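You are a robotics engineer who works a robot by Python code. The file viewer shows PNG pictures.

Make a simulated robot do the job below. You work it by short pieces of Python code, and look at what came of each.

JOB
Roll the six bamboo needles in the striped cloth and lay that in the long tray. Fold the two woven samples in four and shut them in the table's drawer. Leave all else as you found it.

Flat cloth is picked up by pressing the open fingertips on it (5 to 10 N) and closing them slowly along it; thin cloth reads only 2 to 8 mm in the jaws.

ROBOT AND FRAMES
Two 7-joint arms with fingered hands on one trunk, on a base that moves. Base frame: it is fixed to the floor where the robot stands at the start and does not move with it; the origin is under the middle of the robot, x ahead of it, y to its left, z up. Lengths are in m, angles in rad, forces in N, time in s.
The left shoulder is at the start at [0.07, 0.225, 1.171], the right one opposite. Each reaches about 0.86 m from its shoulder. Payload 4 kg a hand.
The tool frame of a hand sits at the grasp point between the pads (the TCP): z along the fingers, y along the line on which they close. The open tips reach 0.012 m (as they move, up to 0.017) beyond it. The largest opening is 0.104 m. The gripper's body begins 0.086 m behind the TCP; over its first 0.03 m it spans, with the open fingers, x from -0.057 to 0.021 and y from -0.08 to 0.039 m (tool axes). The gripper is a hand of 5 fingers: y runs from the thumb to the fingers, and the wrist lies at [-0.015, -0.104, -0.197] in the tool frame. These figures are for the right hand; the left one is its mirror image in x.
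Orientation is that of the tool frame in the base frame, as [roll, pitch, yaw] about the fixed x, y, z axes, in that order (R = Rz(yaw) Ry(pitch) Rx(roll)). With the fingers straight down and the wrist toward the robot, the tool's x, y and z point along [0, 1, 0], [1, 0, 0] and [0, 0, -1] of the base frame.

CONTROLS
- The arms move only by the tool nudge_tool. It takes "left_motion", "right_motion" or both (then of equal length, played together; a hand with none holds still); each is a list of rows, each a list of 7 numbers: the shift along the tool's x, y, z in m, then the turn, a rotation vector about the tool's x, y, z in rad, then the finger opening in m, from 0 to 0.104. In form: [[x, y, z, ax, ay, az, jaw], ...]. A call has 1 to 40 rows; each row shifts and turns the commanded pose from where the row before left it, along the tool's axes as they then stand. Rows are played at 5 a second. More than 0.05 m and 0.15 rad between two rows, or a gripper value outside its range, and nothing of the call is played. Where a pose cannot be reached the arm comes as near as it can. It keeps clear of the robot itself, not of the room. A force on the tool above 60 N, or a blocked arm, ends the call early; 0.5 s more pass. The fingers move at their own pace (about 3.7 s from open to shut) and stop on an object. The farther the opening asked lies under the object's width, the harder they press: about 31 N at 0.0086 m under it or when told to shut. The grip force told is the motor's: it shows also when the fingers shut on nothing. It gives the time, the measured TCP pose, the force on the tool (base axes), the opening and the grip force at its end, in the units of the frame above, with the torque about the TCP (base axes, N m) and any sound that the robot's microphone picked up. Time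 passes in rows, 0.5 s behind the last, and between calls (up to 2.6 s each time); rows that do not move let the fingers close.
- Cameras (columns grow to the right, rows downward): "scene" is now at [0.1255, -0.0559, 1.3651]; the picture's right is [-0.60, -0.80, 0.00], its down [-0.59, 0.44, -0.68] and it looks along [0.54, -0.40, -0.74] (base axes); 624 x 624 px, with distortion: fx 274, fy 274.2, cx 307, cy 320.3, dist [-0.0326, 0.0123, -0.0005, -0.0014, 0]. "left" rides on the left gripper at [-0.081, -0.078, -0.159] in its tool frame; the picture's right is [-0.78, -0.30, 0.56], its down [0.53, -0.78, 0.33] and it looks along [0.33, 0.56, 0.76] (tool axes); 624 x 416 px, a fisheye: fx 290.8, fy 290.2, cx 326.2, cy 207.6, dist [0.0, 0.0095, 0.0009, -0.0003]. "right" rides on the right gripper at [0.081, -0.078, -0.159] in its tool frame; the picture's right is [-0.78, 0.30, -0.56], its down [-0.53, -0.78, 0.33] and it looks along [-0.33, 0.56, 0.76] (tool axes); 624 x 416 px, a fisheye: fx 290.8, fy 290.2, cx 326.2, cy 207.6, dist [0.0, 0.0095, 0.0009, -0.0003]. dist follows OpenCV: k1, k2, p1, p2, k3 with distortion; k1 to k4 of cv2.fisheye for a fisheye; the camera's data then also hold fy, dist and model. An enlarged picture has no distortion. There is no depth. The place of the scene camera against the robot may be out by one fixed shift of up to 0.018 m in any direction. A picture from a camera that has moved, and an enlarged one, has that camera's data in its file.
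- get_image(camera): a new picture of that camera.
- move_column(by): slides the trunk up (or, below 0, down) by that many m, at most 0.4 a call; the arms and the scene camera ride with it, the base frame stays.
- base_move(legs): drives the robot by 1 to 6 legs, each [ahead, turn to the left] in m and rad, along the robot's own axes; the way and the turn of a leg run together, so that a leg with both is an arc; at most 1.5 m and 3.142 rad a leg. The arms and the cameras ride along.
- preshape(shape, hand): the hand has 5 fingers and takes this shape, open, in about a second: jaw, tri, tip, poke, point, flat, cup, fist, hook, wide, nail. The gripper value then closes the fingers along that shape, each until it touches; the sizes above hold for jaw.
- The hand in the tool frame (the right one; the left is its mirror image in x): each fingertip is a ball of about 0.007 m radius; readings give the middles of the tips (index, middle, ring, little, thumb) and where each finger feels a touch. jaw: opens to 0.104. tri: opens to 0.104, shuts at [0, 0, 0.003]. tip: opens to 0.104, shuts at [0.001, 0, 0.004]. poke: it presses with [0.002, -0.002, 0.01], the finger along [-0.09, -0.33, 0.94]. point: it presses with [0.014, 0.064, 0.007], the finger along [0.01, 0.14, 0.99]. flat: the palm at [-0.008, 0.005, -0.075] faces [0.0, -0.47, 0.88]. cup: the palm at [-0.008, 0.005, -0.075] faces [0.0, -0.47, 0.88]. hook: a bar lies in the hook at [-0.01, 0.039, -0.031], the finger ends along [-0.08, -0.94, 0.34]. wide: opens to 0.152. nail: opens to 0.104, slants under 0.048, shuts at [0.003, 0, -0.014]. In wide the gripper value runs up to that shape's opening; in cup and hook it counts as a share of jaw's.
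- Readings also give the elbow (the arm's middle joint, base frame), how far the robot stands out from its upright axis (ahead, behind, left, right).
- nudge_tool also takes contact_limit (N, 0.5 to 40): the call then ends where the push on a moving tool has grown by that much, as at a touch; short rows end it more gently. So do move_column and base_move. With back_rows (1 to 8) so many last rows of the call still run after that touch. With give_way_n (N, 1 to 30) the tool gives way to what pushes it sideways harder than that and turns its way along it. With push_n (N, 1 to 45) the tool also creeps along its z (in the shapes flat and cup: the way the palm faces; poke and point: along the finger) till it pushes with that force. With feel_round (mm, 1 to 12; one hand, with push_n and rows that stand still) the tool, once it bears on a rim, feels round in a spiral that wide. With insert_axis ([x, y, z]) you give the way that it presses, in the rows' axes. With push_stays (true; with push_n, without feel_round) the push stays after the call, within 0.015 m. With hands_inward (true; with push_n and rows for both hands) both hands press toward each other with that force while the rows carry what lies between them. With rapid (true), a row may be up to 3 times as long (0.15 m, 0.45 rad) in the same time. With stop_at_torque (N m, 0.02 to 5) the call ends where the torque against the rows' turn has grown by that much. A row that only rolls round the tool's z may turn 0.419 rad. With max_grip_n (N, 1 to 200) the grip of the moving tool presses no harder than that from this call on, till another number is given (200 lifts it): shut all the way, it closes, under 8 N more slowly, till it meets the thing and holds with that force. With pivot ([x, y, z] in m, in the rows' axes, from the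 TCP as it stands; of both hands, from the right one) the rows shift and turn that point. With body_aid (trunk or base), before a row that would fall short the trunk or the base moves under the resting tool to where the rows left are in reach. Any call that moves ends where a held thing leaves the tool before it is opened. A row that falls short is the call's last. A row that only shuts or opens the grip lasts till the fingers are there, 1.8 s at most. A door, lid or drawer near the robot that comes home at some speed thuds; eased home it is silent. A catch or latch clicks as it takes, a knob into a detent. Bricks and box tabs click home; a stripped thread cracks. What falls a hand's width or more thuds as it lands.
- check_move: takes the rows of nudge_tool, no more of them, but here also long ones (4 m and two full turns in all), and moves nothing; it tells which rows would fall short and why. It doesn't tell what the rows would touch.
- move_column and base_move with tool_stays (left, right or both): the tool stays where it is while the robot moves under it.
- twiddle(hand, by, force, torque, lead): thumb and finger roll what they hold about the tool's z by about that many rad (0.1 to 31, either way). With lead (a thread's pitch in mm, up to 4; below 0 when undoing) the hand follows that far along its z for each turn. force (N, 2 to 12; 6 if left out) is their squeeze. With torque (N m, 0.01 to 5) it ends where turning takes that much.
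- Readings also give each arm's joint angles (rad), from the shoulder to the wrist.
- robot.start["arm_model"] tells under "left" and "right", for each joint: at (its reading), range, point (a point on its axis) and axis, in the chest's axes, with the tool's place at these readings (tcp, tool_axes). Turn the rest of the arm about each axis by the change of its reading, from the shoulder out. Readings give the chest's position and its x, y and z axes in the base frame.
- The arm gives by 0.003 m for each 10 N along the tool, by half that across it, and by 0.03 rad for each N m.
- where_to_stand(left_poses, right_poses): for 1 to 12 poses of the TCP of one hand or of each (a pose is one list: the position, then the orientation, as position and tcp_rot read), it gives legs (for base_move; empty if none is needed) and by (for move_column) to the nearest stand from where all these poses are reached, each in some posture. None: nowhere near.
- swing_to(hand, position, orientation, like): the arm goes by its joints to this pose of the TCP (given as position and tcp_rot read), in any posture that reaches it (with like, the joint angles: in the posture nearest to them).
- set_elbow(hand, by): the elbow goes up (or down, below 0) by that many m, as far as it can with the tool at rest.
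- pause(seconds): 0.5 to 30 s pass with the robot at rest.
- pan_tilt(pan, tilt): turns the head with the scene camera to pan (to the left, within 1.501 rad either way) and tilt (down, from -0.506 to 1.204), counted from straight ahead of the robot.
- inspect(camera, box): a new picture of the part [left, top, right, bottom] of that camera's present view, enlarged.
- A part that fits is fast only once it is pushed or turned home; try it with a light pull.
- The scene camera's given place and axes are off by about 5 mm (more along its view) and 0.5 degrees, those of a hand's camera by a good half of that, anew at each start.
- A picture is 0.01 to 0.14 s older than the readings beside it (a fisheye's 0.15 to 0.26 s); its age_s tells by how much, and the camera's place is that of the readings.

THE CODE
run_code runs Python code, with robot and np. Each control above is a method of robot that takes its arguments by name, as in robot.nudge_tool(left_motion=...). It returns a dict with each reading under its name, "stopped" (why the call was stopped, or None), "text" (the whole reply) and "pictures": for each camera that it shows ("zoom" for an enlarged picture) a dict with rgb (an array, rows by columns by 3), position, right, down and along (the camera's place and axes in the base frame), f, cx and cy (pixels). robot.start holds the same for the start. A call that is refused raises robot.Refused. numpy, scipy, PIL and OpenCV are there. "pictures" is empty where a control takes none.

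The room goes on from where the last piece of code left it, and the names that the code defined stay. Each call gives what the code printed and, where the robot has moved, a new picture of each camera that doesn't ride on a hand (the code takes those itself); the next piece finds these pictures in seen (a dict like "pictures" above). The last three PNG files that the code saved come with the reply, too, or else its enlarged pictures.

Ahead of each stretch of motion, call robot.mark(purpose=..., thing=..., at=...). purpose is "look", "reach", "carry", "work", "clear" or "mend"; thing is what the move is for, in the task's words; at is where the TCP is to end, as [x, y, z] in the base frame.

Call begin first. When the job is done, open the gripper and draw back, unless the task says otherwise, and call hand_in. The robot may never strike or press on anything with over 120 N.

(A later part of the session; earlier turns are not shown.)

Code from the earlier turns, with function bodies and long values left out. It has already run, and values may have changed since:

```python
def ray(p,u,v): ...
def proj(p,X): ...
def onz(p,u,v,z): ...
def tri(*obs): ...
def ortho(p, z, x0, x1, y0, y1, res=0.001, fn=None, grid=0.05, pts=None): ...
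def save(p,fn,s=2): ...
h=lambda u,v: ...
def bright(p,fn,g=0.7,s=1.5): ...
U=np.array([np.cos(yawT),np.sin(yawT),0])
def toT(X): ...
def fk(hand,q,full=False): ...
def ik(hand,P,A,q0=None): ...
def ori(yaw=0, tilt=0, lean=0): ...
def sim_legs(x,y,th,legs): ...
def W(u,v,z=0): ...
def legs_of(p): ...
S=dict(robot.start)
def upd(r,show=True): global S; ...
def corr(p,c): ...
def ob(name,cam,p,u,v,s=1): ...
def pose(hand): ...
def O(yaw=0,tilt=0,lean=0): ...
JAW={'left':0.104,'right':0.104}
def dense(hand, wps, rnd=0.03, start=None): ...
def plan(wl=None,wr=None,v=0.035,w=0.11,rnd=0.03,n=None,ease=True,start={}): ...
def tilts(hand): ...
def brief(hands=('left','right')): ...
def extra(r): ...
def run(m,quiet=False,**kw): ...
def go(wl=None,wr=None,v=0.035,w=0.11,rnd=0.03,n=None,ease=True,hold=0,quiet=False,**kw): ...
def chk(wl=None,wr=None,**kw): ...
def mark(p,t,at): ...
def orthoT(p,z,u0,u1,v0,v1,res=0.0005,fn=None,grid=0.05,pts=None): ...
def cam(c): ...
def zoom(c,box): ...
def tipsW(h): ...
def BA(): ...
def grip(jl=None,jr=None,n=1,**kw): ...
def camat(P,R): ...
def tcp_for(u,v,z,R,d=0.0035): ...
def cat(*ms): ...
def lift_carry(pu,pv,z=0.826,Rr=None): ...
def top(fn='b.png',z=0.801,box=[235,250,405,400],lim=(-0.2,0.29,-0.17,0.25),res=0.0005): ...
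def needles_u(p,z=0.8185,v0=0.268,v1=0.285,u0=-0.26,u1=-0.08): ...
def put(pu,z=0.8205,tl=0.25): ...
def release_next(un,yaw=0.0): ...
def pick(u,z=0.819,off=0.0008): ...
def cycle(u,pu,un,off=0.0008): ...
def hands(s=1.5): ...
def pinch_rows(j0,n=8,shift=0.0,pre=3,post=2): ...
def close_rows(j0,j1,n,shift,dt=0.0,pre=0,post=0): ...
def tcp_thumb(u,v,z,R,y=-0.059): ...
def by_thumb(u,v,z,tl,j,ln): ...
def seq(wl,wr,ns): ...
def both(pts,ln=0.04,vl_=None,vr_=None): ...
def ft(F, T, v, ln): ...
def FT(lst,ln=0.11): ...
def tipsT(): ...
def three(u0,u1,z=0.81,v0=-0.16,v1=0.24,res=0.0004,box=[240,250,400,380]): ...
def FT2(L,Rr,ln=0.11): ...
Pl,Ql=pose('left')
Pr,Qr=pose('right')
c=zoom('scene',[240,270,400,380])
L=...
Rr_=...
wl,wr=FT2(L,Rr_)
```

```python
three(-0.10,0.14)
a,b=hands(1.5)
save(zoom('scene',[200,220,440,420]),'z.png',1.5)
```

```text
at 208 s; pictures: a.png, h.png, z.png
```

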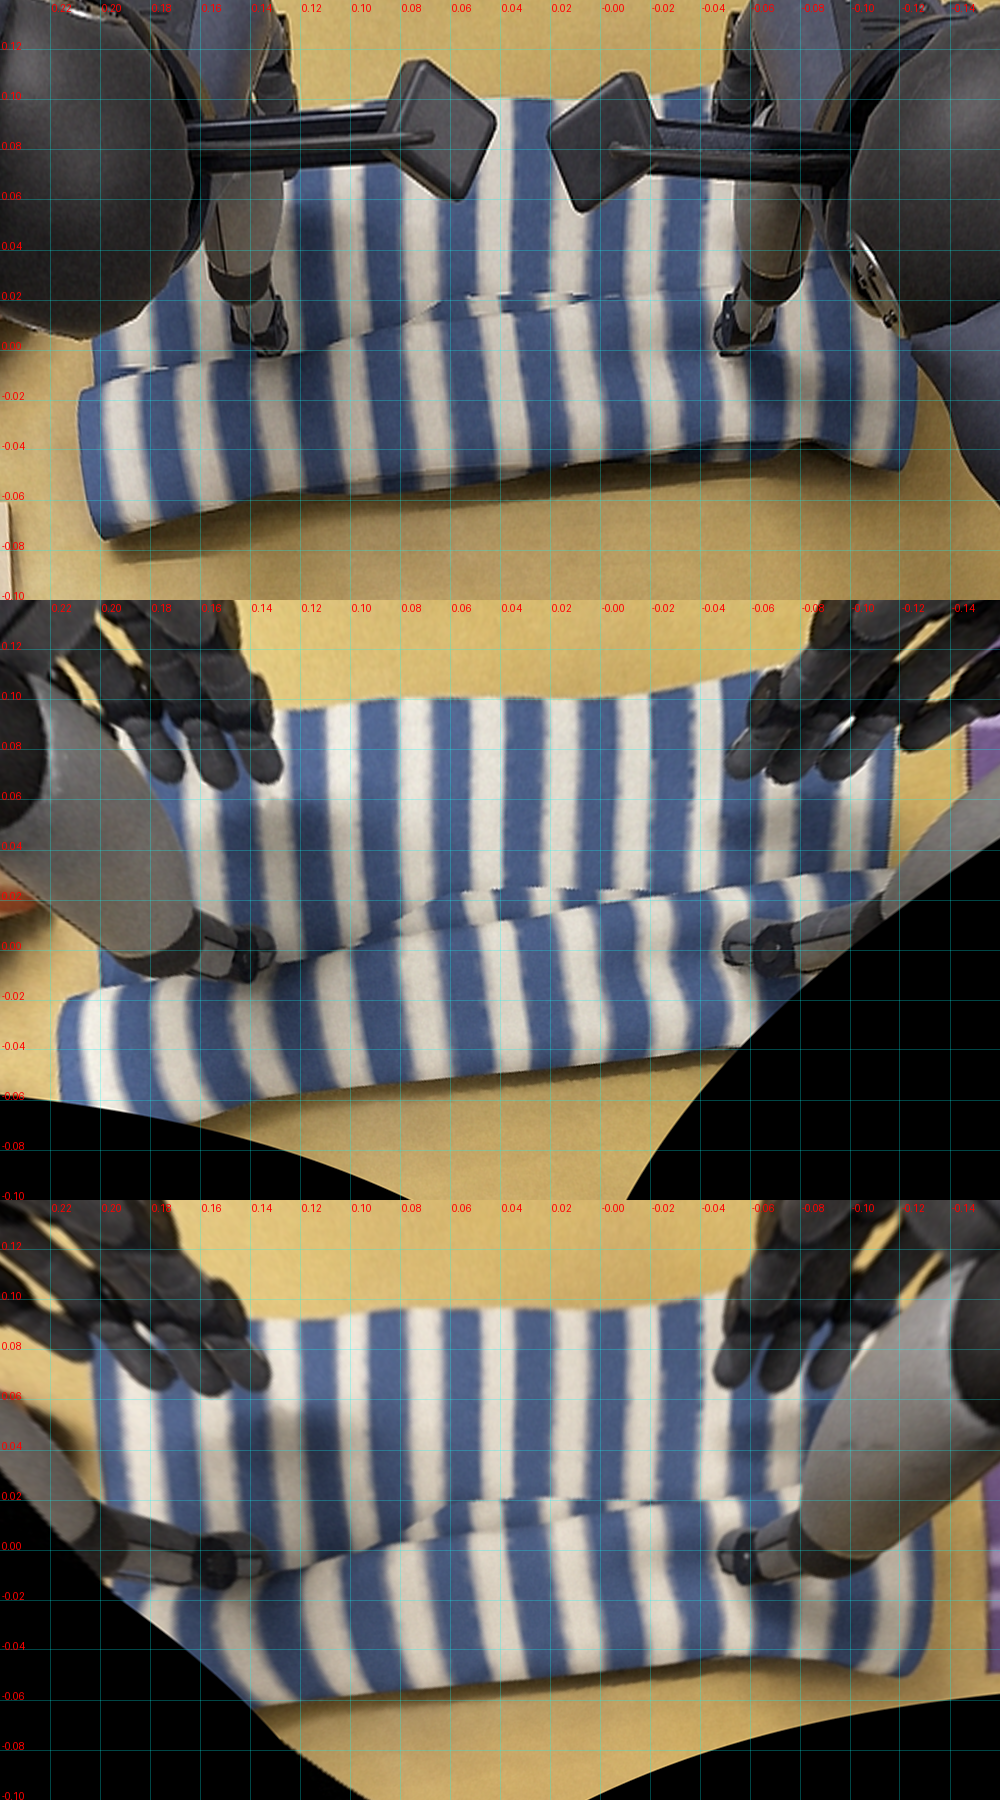

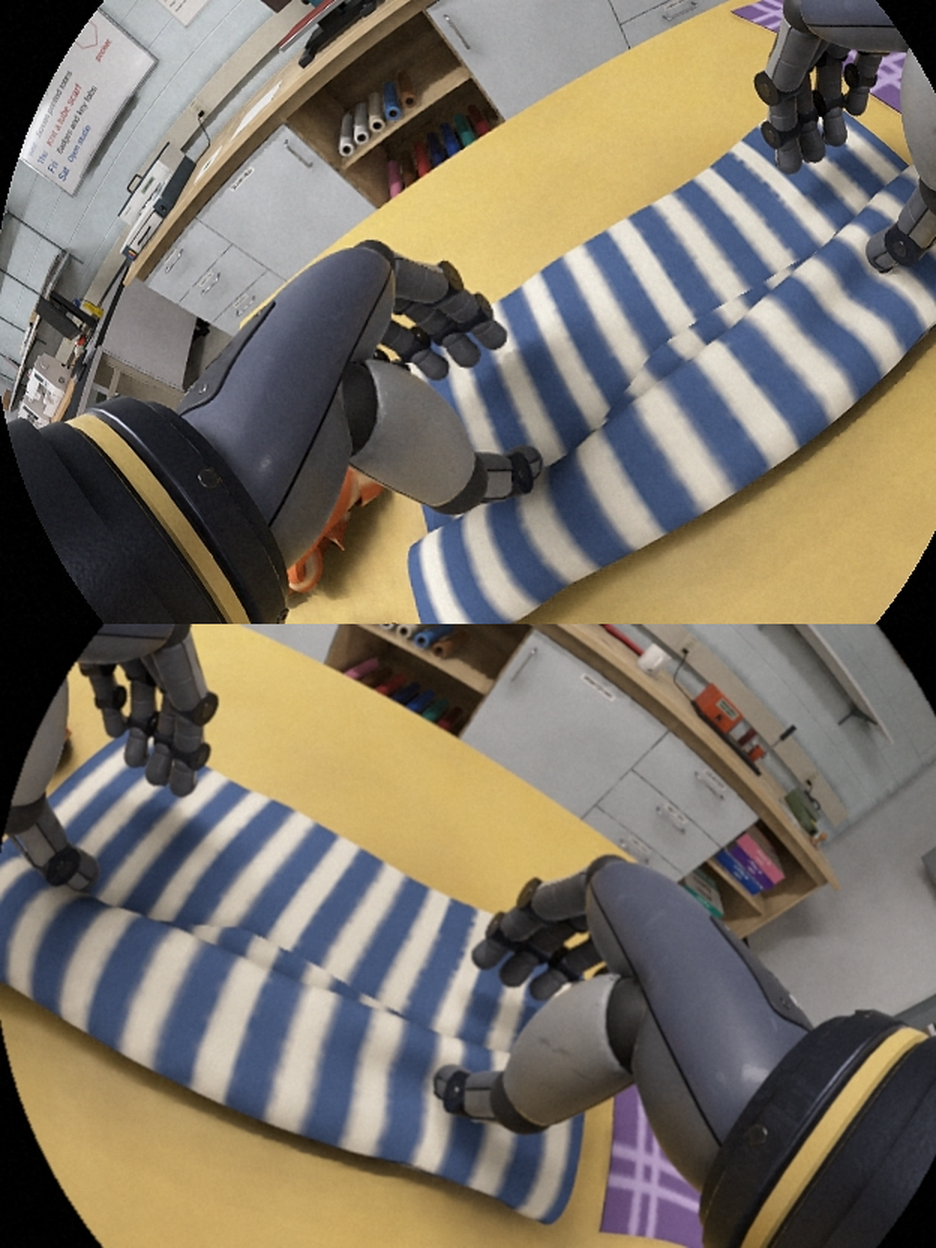

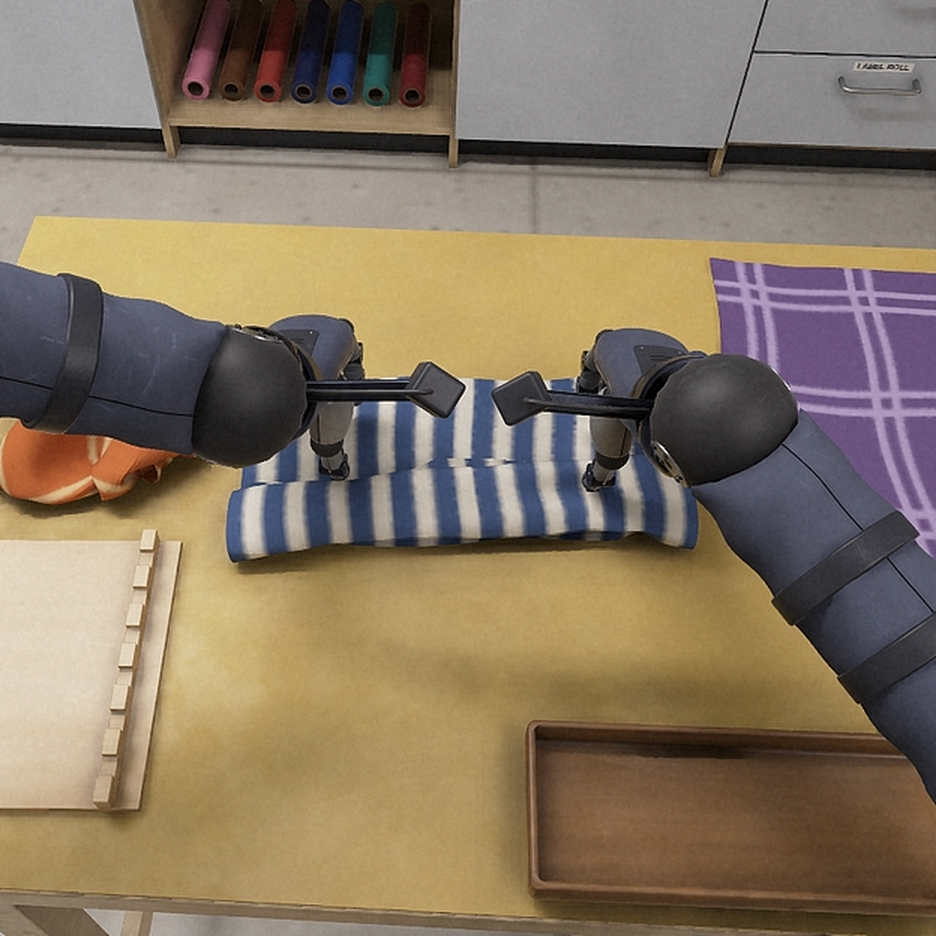

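```python
FL=0.013; FR=0.036
L=[((0.050,0.842),(-0.020,0.842)),((FL+0.004,0.838),(-0.074,0.840)),((FL,0.8125),(-0.074,0.8125))]
R_=[((0.056,0.842),(-0.015,0.842)),((FR+0.004,0.838),(-0.054,0.840)),((FR,0.8125),(-0.054,0.8125))]
wl,wr=FT2(L,R_)
print(chk(wl,wr))
mark('reach','striped cloth',wl[-1][0])
r=go(wl,wr,v=0.018,rnd=0.012)
tipsT()
three(-0.10,0.14)
a,b=hands(1.5)
```

```text
every row is in reach
left fingertips at the last pose, as now bent (base frame): [[0.755, -0.241, 0.813], [0.758, -0.224, 0.811], [0.762, -0.207, 0.813], [0.765, -0.191, 0.824], [0.694, -0.223, 0.813]]
right fingertips at the last pose, as now bent (base frame): [[0.744, -0.41, 0.813], [0.742, -0.426, 0.811], [0.739, -0.443, 0.812], [0.738, -0.46, 0.823], [0.682, -0.404, 0.812]]
None
  | left joints allow a turn about the tool's z of: [6.283, -2.094]
  | right joints allow a turn about the tool's z of: [1.396, -2.443]
left T [-0.0306  0.1306  0.8158] yaw,tilt,lean [-0.003 -0.011 -0.11 ] w 0.0731 grip 0.0 F [0.7, -0.5, -0.4]
right T [-0.0089 -0.0502  0.8156] yaw,tilt,lean [ 0.001 -0.009  0.113] w 0.077 grip 0.1 F [-0.4, -0.3, -1.1]
left [array([0.0119, 0.8129]), array([0.0131, 0.8099]), array([0.0141, 0.8121]), array([-0.0742,  0.8124])]
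right [array([0.0355, 0.8127]), array([0.0364, 0.8105]), array([0.0357, 0.8123]), array([-0.0547,  0.8126])]
at 210 s; pictures: scene, a.png, h.png
```

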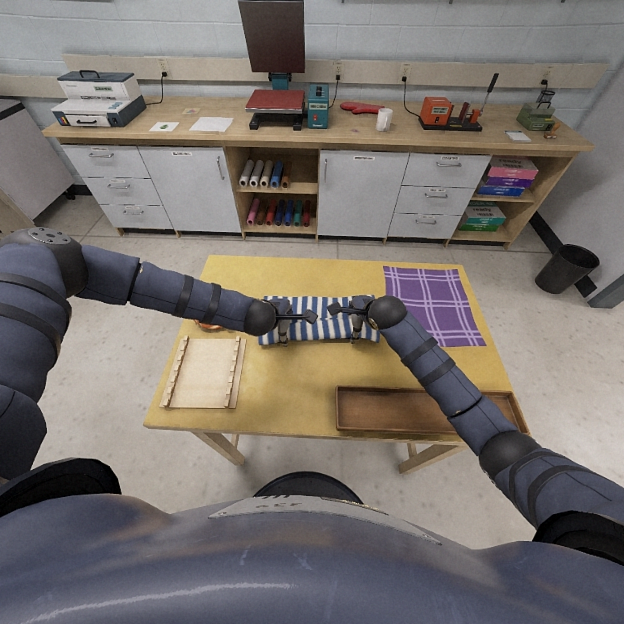

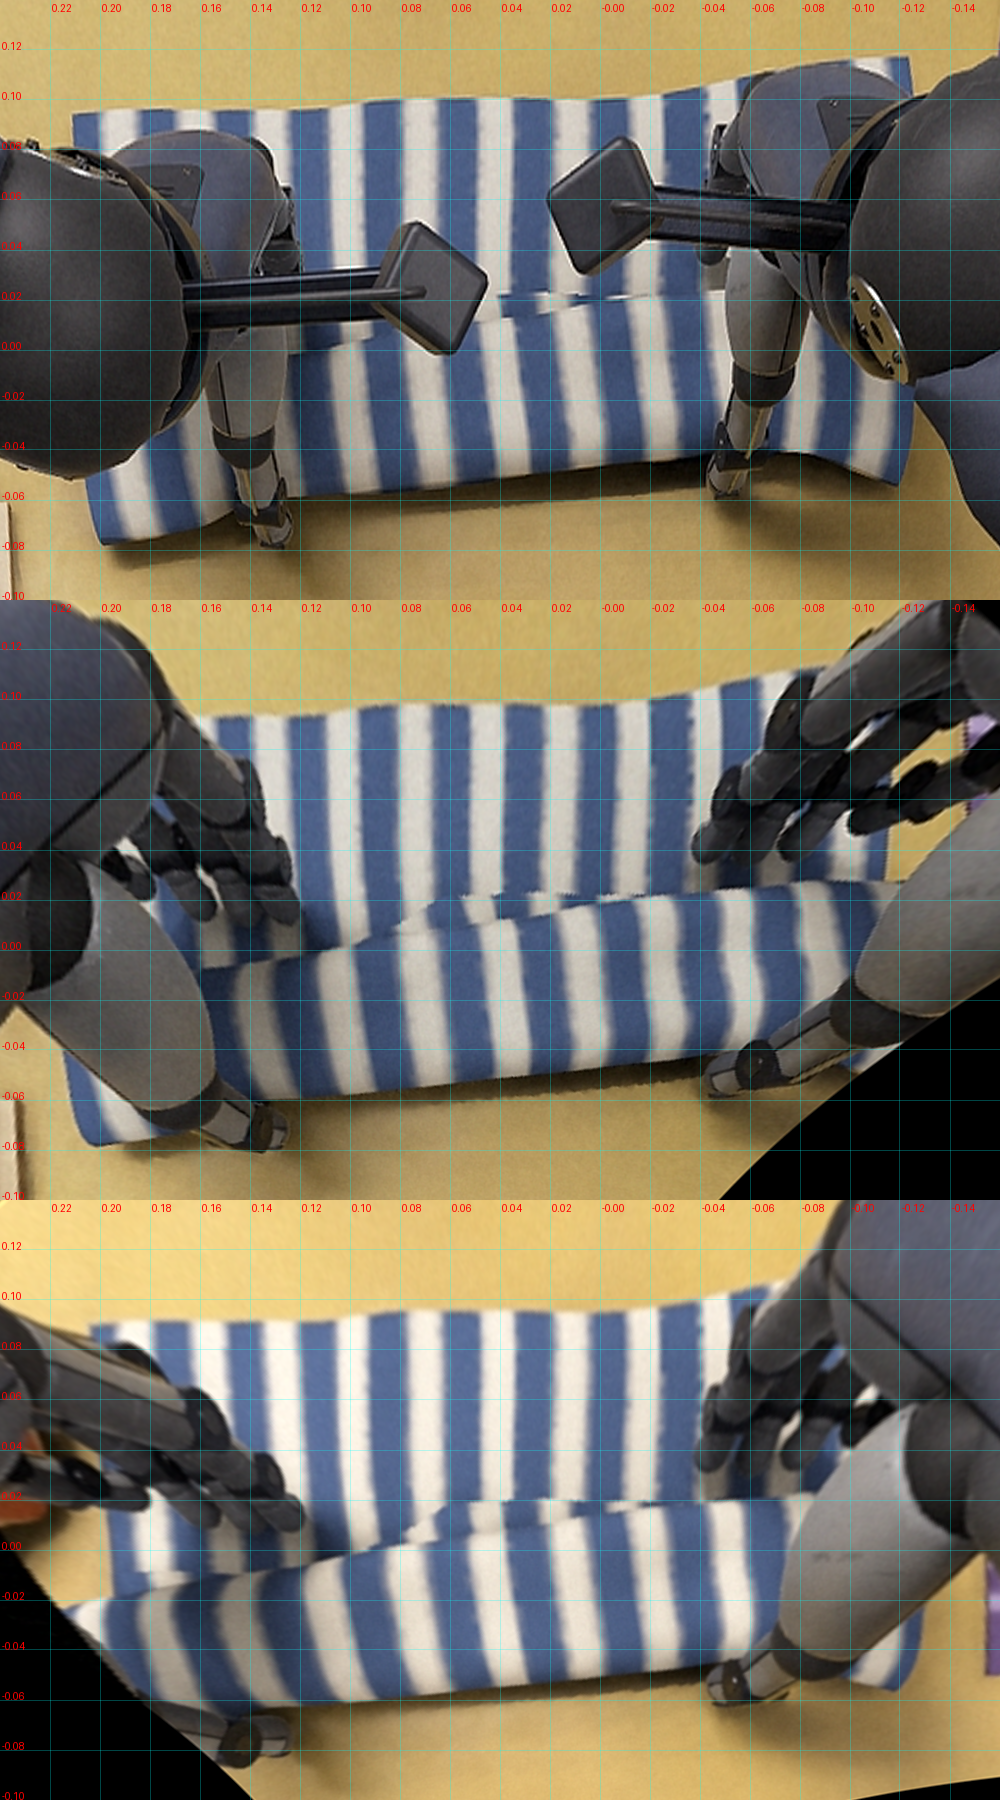

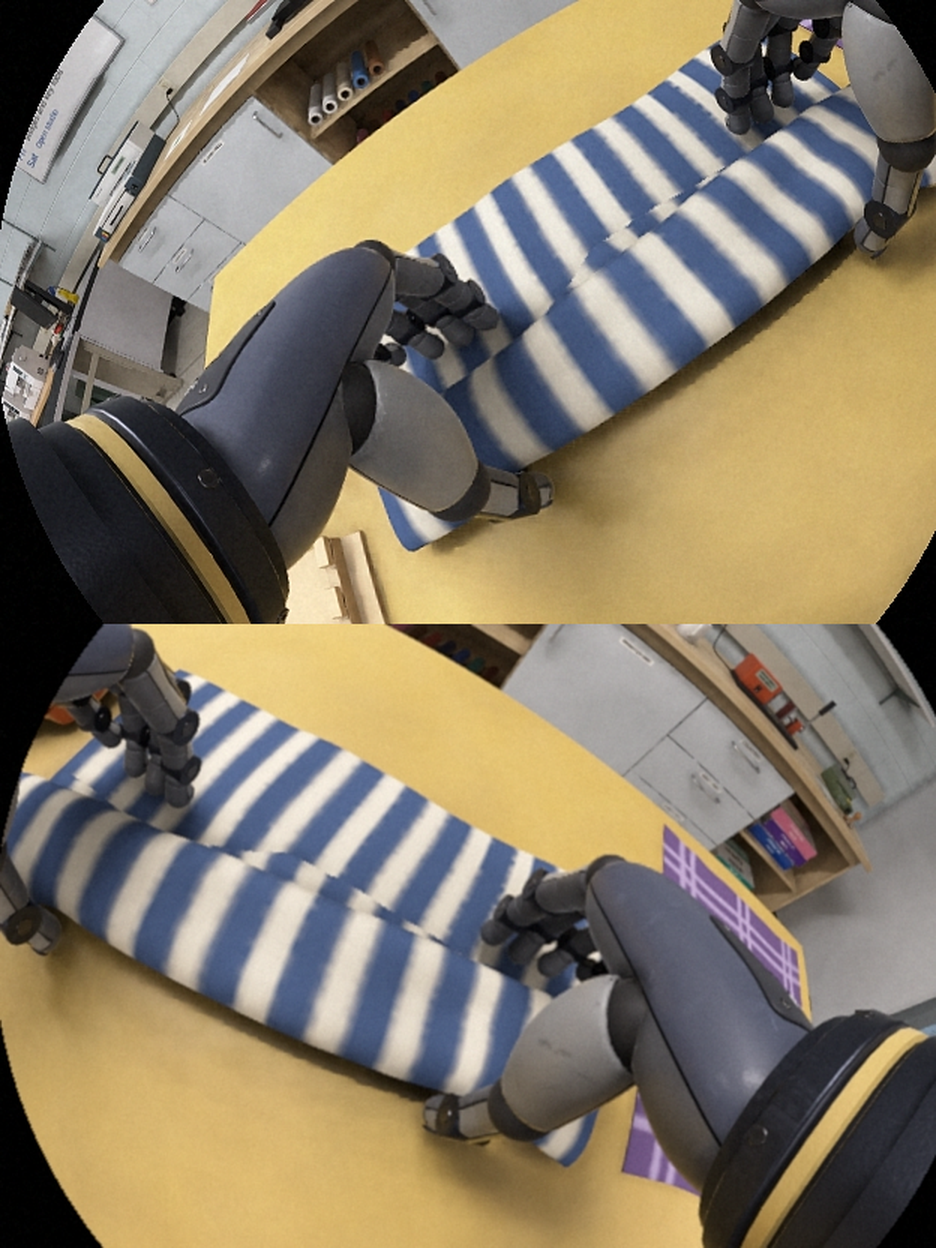

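```python
L=[((FL,0.8095),(-0.068,0.8100)),((FL,0.809),(FL-0.062,0.812)),((FL,0.809),(FL-0.043,0.820))]
R_=[((FR,0.8095),(-0.050,0.8100)),((FR,0.809),(FR-0.064,0.812)),((FR,0.809),(FR-0.046,0.820))]
wl,wr=FT2(L,R_)
mark('work','striped cloth',wl[-1][0])
r=run(seq(wl,wr,[2,5,6]))
tipsT()
three(-0.10,0.14)
a,b=hands(1.5)
```

```text
| left joints allow a turn about the tool's z of: [0.524, -1.92]
  | right joints allow a turn about the tool's z of: [1.571, -1.571]
left T [-0.0075  0.1302  0.8184] yaw,tilt,lean [ 0.001  0.222 -0.114] w 0.0283 grip 2.3 F [0.4, 0.3, 1.4]
right T [ 0.0132 -0.0501  0.818 ] yaw,tilt,lean [-0.007  0.213  0.106] w 0.0294 grip 2.9 F [-0.4, -0.5, -0.9]
left [array([0.0122, 0.8102]), array([0.0153, 0.808 ]), array([0.0107, 0.8103]), array([-0.0254,  0.8203])]
right [array([0.0314, 0.8117]), array([0.0348, 0.8095]), array([0.0316, 0.8104]), array([-0.0021,  0.8193])]
at 215 s; pictures: scene, a.png, h.png
```

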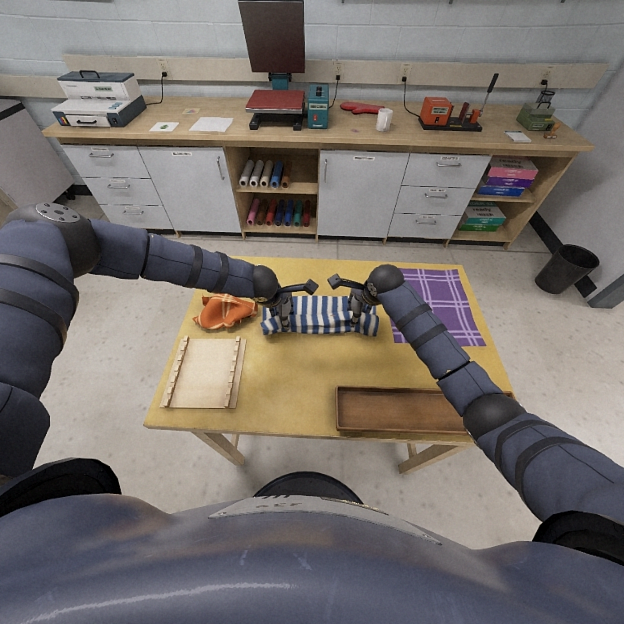

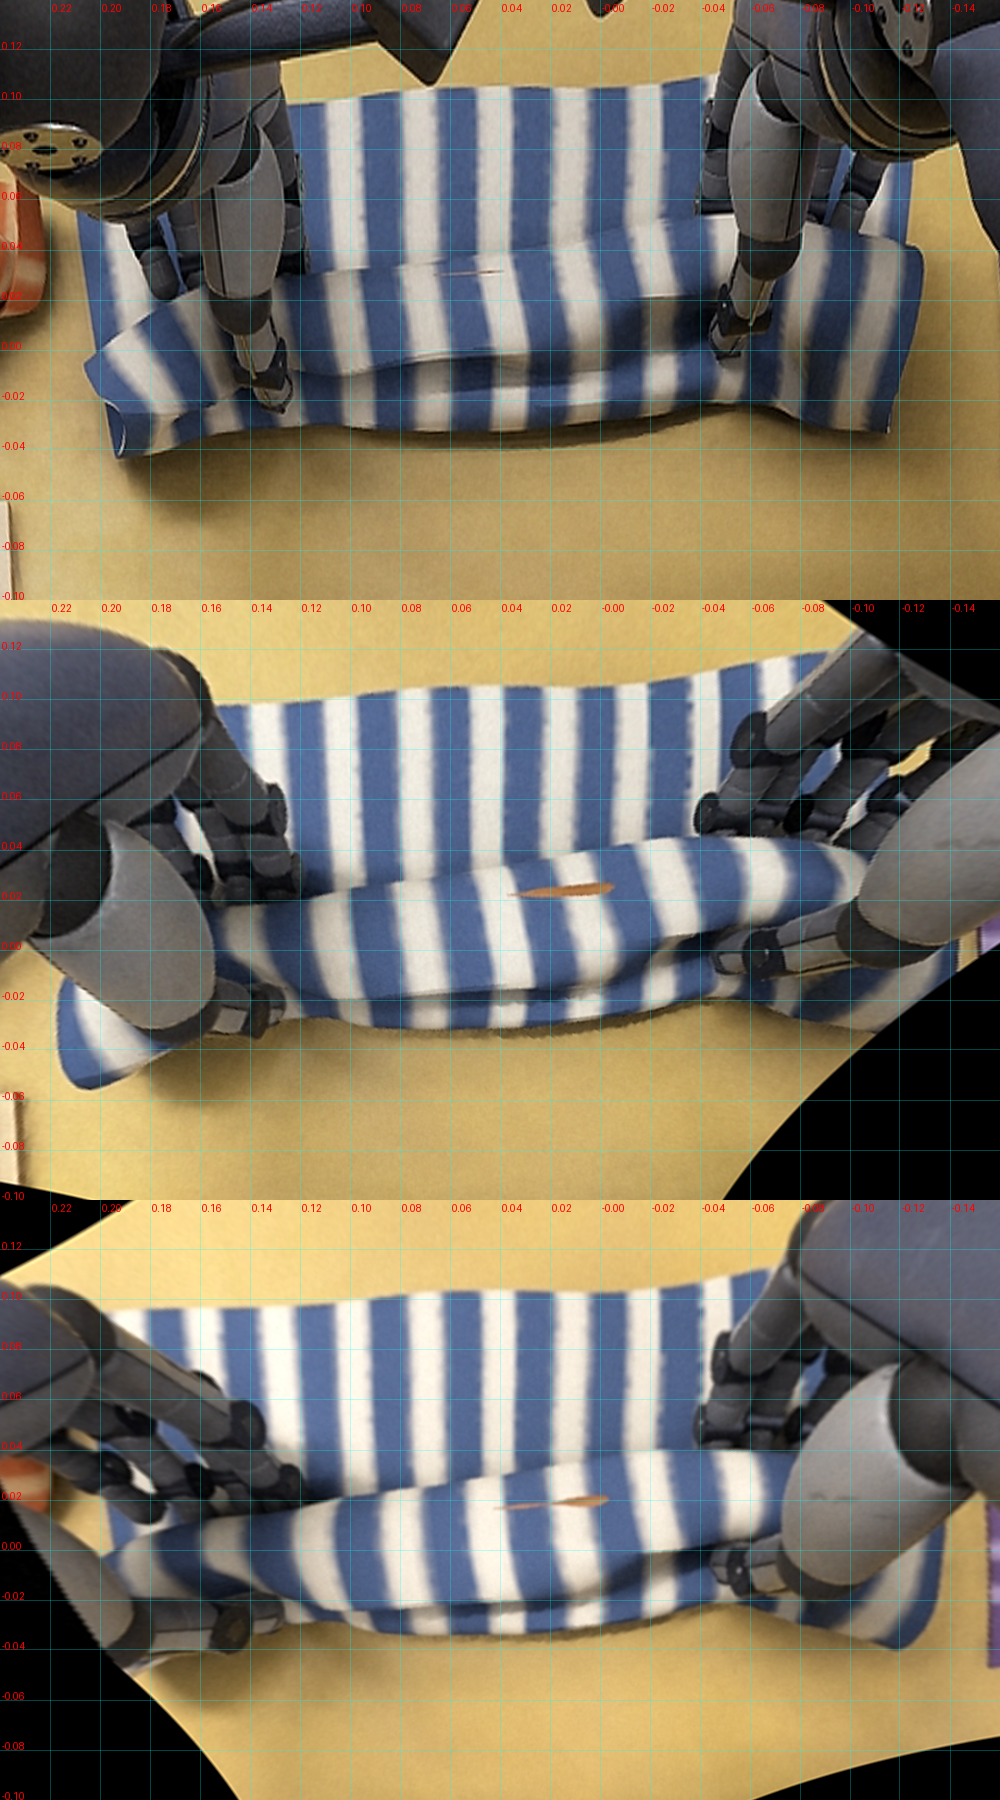

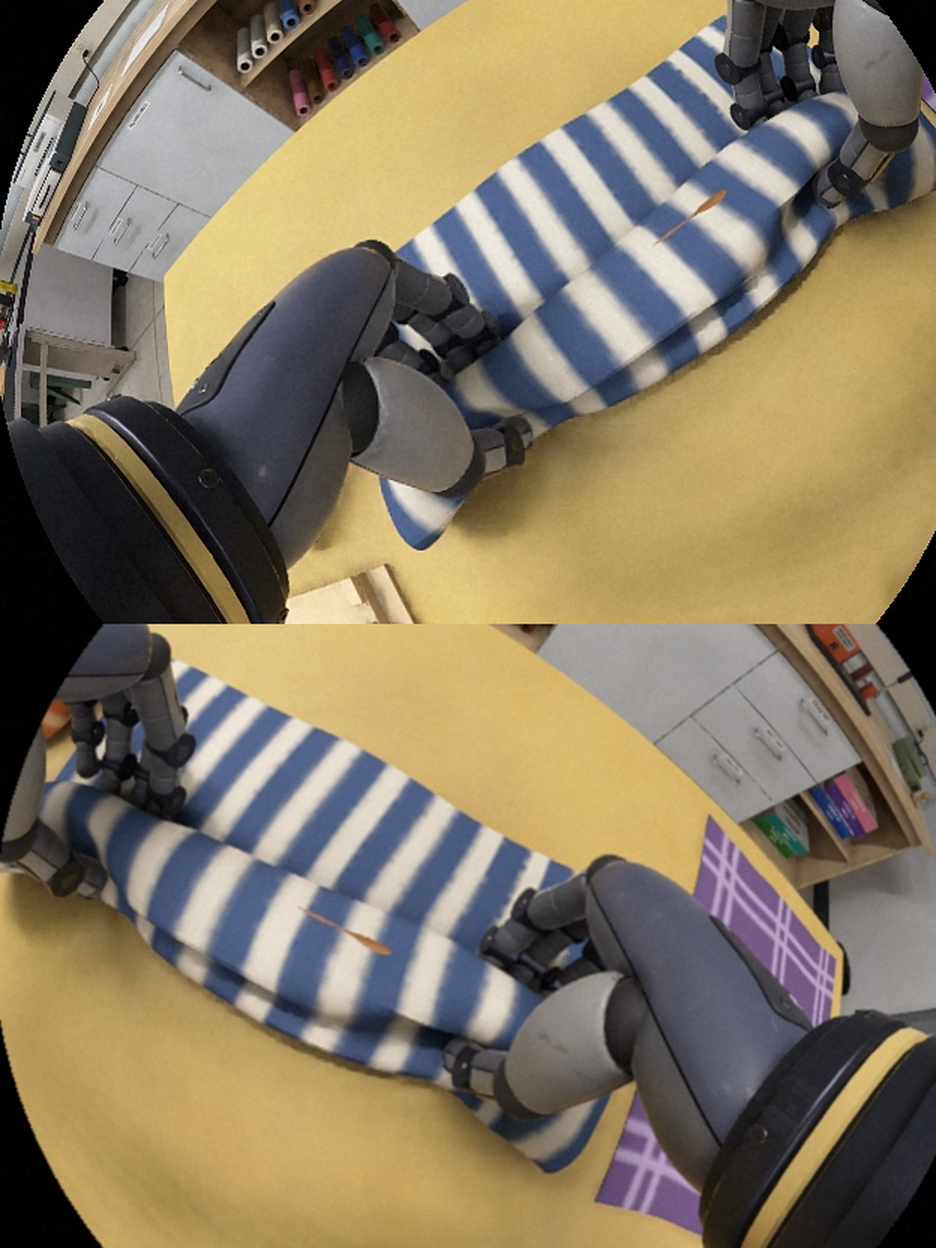

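```python
L=[((0.030,0.814),(-0.021,0.823)),((0.055,0.826),(-0.006,0.827)),((0.085,0.832),(0.022,0.829)),((0.113,0.832),(0.050,0.826))]
R_=[((0.052,0.814),(0.000,0.822)),((0.073,0.826),(0.012,0.826)),((0.095,0.832),(0.032,0.829)),((0.120,0.832),(0.057,0.826))]
wl,wr=FT2(L,R_)
print(chk(wl,wr))
mark('work','striped cloth',wl[-1][0])
r=run(seq(wl,wr,[4,4,4,4]))
tipsT()
three(-0.08,0.16)
a,b=hands(1.5)
```

```text
every row is in reach
left fingertips at the last pose, as now bent (base frame): [[0.854, -0.258, 0.83], [0.859, -0.242, 0.829], [0.855, -0.224, 0.829], [0.859, -0.209, 0.841], [0.817, -0.246, 0.827]]
right fingertips at the last pose, as now bent (base frame): [[0.832, -0.426, 0.831], [0.83, -0.443, 0.829], [0.822, -0.458, 0.83], [0.819, -0.475, 0.841], [0.791, -0.424, 0.827]]
None
  | left joints allow a turn about the tool's z of: [1.92, -1.745]
  | right joints allow a turn about the tool's z of: [1.571, -1.571]
left T [0.0802 0.1302 0.8318] yaw,tilt,lean [ 0.003 -0.106 -0.109] w 0.0479 grip 0.0 F [-0.7, -0.3, -0.6]
right T [ 0.0891 -0.0498  0.8312] yaw,tilt,lean [ 0.006 -0.113  0.114] w 0.0473 grip 0.0 F [0.2, 0.0, -0.8]
left [array([0.1117, 0.8311]), array([0.1111, 0.8298]), array([0.1115, 0.8308]), array([0.0481, 0.8261])]
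right [array([0.121 , 0.8319]), array([0.1205, 0.8299]), array([0.1214, 0.8313]), array([0.0555, 0.824 ])]
at 220 s; pictures: scene, a.png, h.png
```

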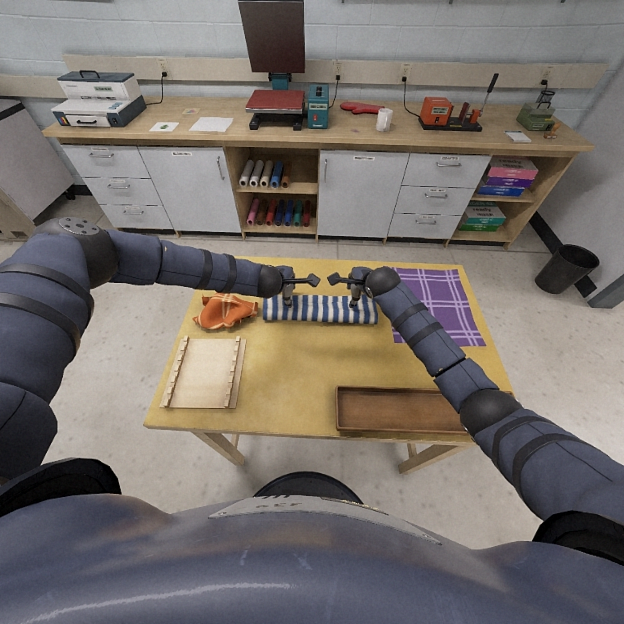

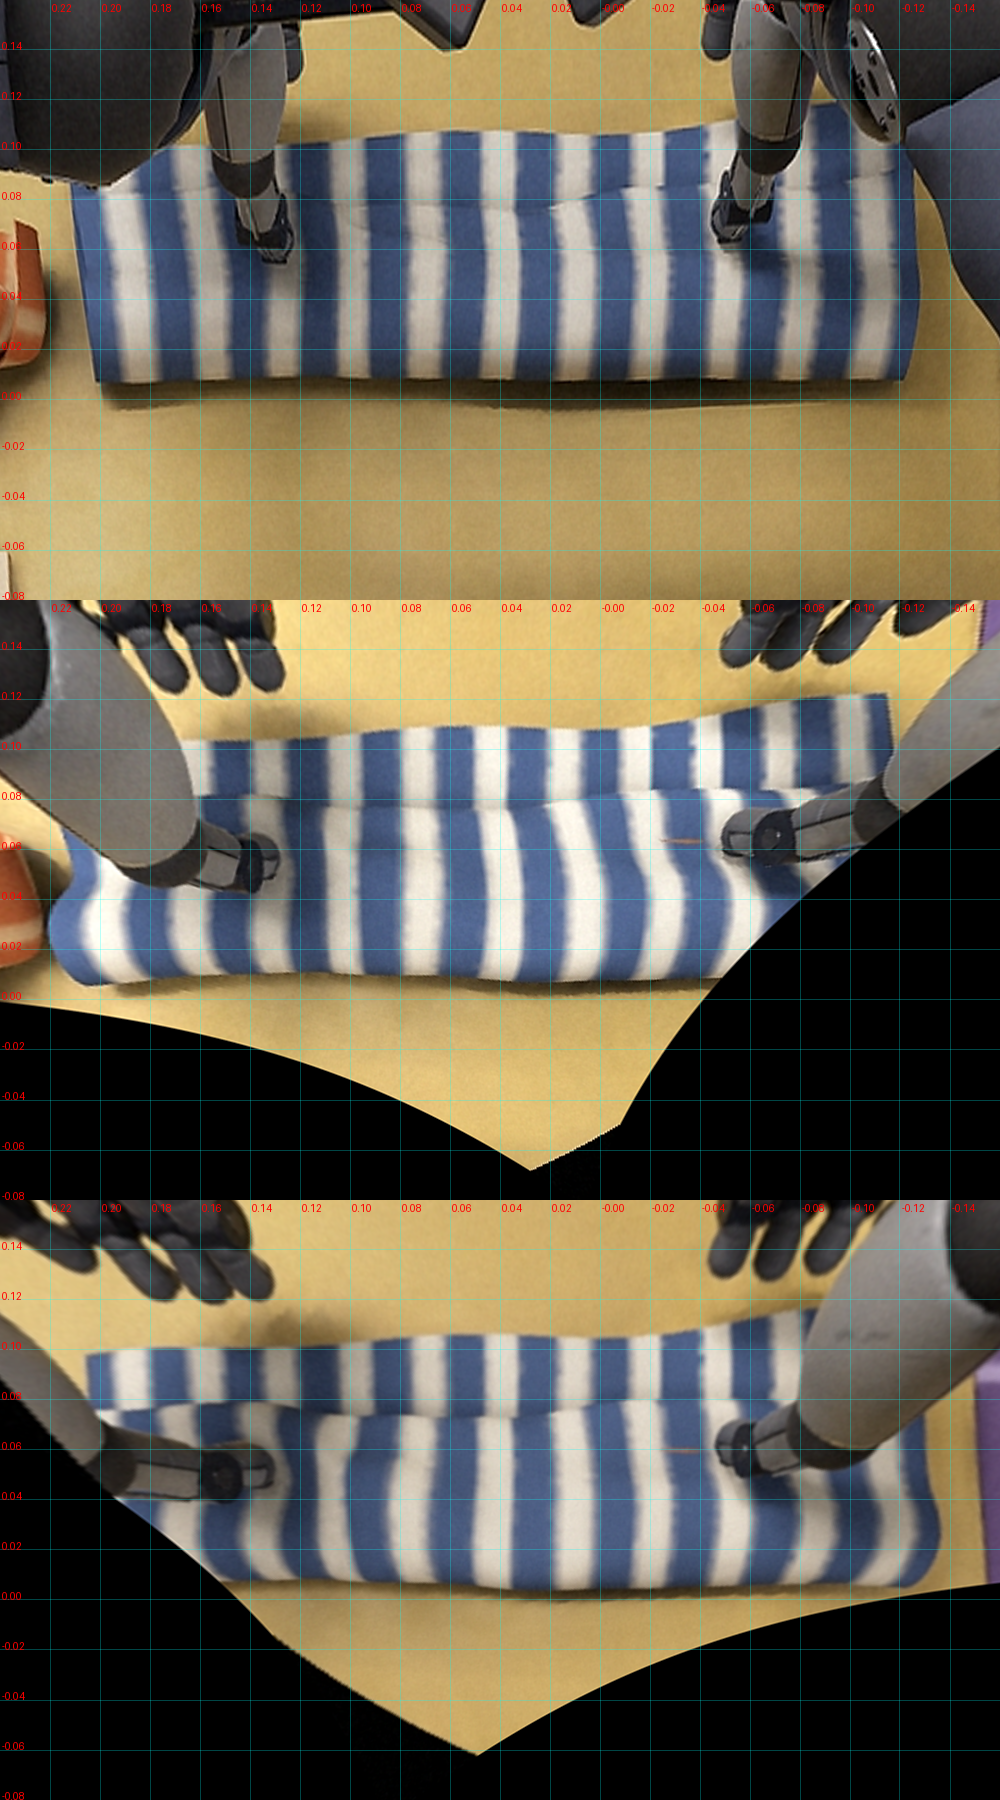

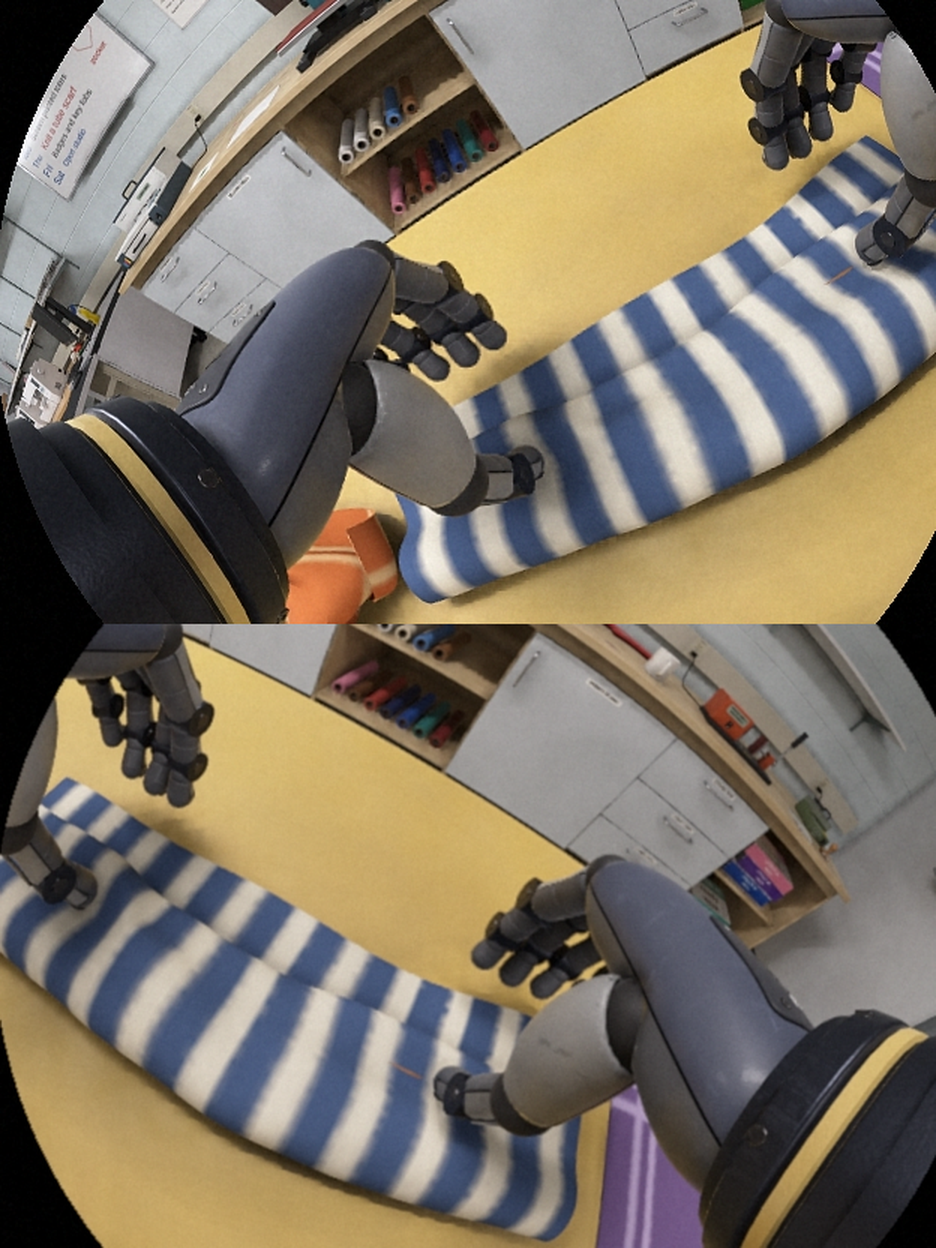

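```python
FL=0.091; FR=0.097
L=[((0.108,0.842),(0.040,0.843)),((FL+0.004,0.838),(-0.008,0.842)),((FL,0.8105),(-0.009,0.8115))]
R_=[((0.115,0.842),(0.045,0.843)),((FR+0.004,0.838),(-0.008,0.842)),((FR,0.8105),(-0.009,0.8115))]
LB=[((FL,0.809),(-0.003,0.8100)),((FL,0.809),(FL-0.066,0.812)),((FL,0.809),(FL-0.046,0.820))]
RB=[((FR,0.809),(-0.003,0.8100)),((FR,0.809),(FR-0.068,0.812)),((FR,0.809),(FR-0.048,0.820))]
LC=[((0.108,0.814),(0.050,0.823)),((0.128,0.826),(0.065,0.827)),((0.150,0.834),(0.088,0.829)),((0.172,0.836),(0.110,0.826))]
wl,wr=FT2(L+LB+LC,R_+RB+LC)
print(chk(wl,wr))
print(S.keys())
```

```text
every row is in reach
left fingertips at the last pose, as now bent (base frame): [[0.923, -0.271, 0.837], [0.927, -0.254, 0.835], [0.929, -0.237, 0.836], [0.931, -0.222, 0.848], [0.863, -0.255, 0.826]]
right fingertips at the last pose, as now bent (base frame): [[0.892, -0.438, 0.837], [0.889, -0.454, 0.835], [0.886, -0.472, 0.837], [0.883, -0.486, 0.848], [0.829, -0.431, 0.826]]
None
dict_keys(['stopped', 'text', 'clock', 'left_position', 'left_tcp_rot', 'left_ft_force', 'left_ft_torque', 'left_width', 'left_finger_force', 'left_shape', 'left_fingertips', 'left_joint angles', 'left_elbow', 'right_position', 'right_tcp_rot', 'right_ft_force', 'right_ft_torque', 'right_width', 'right_finger_force', 'right_shape', 'right_fingertips', 'right_joint angles', 'right_elbow', 'trunk travel left (down, up)', 'robot x, y, heading', 'stands out', 'chest position', 'chest axes', 'head pan, tilt', 'pictures', 'arm_model', 'left_mean force', 'right_mean force', "left joints allow a turn about the tool's z of", 'left_touch', 'stopped in row 6 (left hand)', 'stopped in row 3 (left hand)', 'stopped in row 4 (left hand)', "right joints allow a turn about the tool's z of", 'taken', 'stopped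 in row 1 (left hand)', 'stopped in row 4 (right hand)', 'right_touch'])
at 220 s; pictures: scene
```

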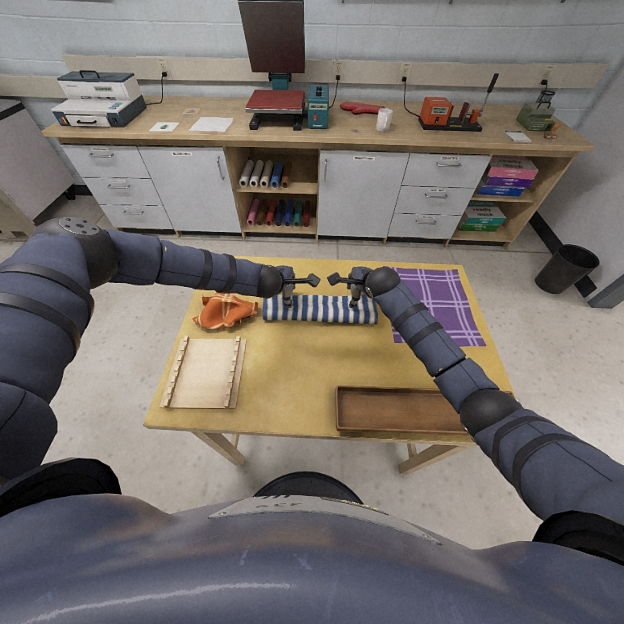

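```python
wl,wr=FT2(L,R_)
mark('reach','striped cloth',wl[-1][0])
r=go(wl,wr,v=0.018,rnd=0.012)
tipsT()
wl,wr=FT2(LB,RB)
mark('work','striped cloth',wl[-1][0])
r=run(seq(wl,wr,[2,6,6]))
tipsT()
three(-0.06,0.18)
a,b=hands(1.5)
```

```text
| left joints allow a turn about the tool's z of: [1.92, -1.92]
  | right joints allow a turn about the tool's z of: [1.571, -1.745]
left T [0.0415 0.1306 0.8148] yaw,tilt,lean [-0.     0.    -0.108] w 0.0854 grip 0.1 F [-0.1, 1.0, 1.6]
right T [ 0.0429 -0.0509  0.8146] yaw,tilt,lean [-0.     0.002  0.108] w 0.0931 grip 0.0 F [0.3, -1.4, -0.8]
left [array([0.0898, 0.8109]), array([0.0912, 0.8093]), array([0.0927, 0.8104]), array([-0.0092,  0.8121])]
right [array([0.0959, 0.8105]), array([0.0949, 0.8088]), array([0.0954, 0.8107]), array([-0.0106,  0.8117])]
  | left joints allow a turn about the tool's z of: [0.349, -1.222]
  | right joints allow a turn about the tool's z of: [1.047, -1.047]
left T [0.0683 0.131  0.8173] yaw,tilt,lean [-0.003  0.209 -0.107] w 0.0276 grip 1.9 F [-1.7, -0.2, 0.9]
right T [ 0.0743 -0.0497  0.8195] yaw,tilt,lean [-0.001  0.206  0.115] w 0.0308 grip 2.4 F [-0.4, -0.5, 0.6]
left [array([0.0857, 0.8111]), array([0.087 , 0.8104]), array([0.084 , 0.8103]), array([0.0502, 0.8195])]
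right [array([0.094 , 0.8133]), array([0.0963, 0.8105]), array([0.0938, 0.8132]), array([0.0559, 0.821 ])]
at 227 s; pictures: scene, a.png, h.png
```

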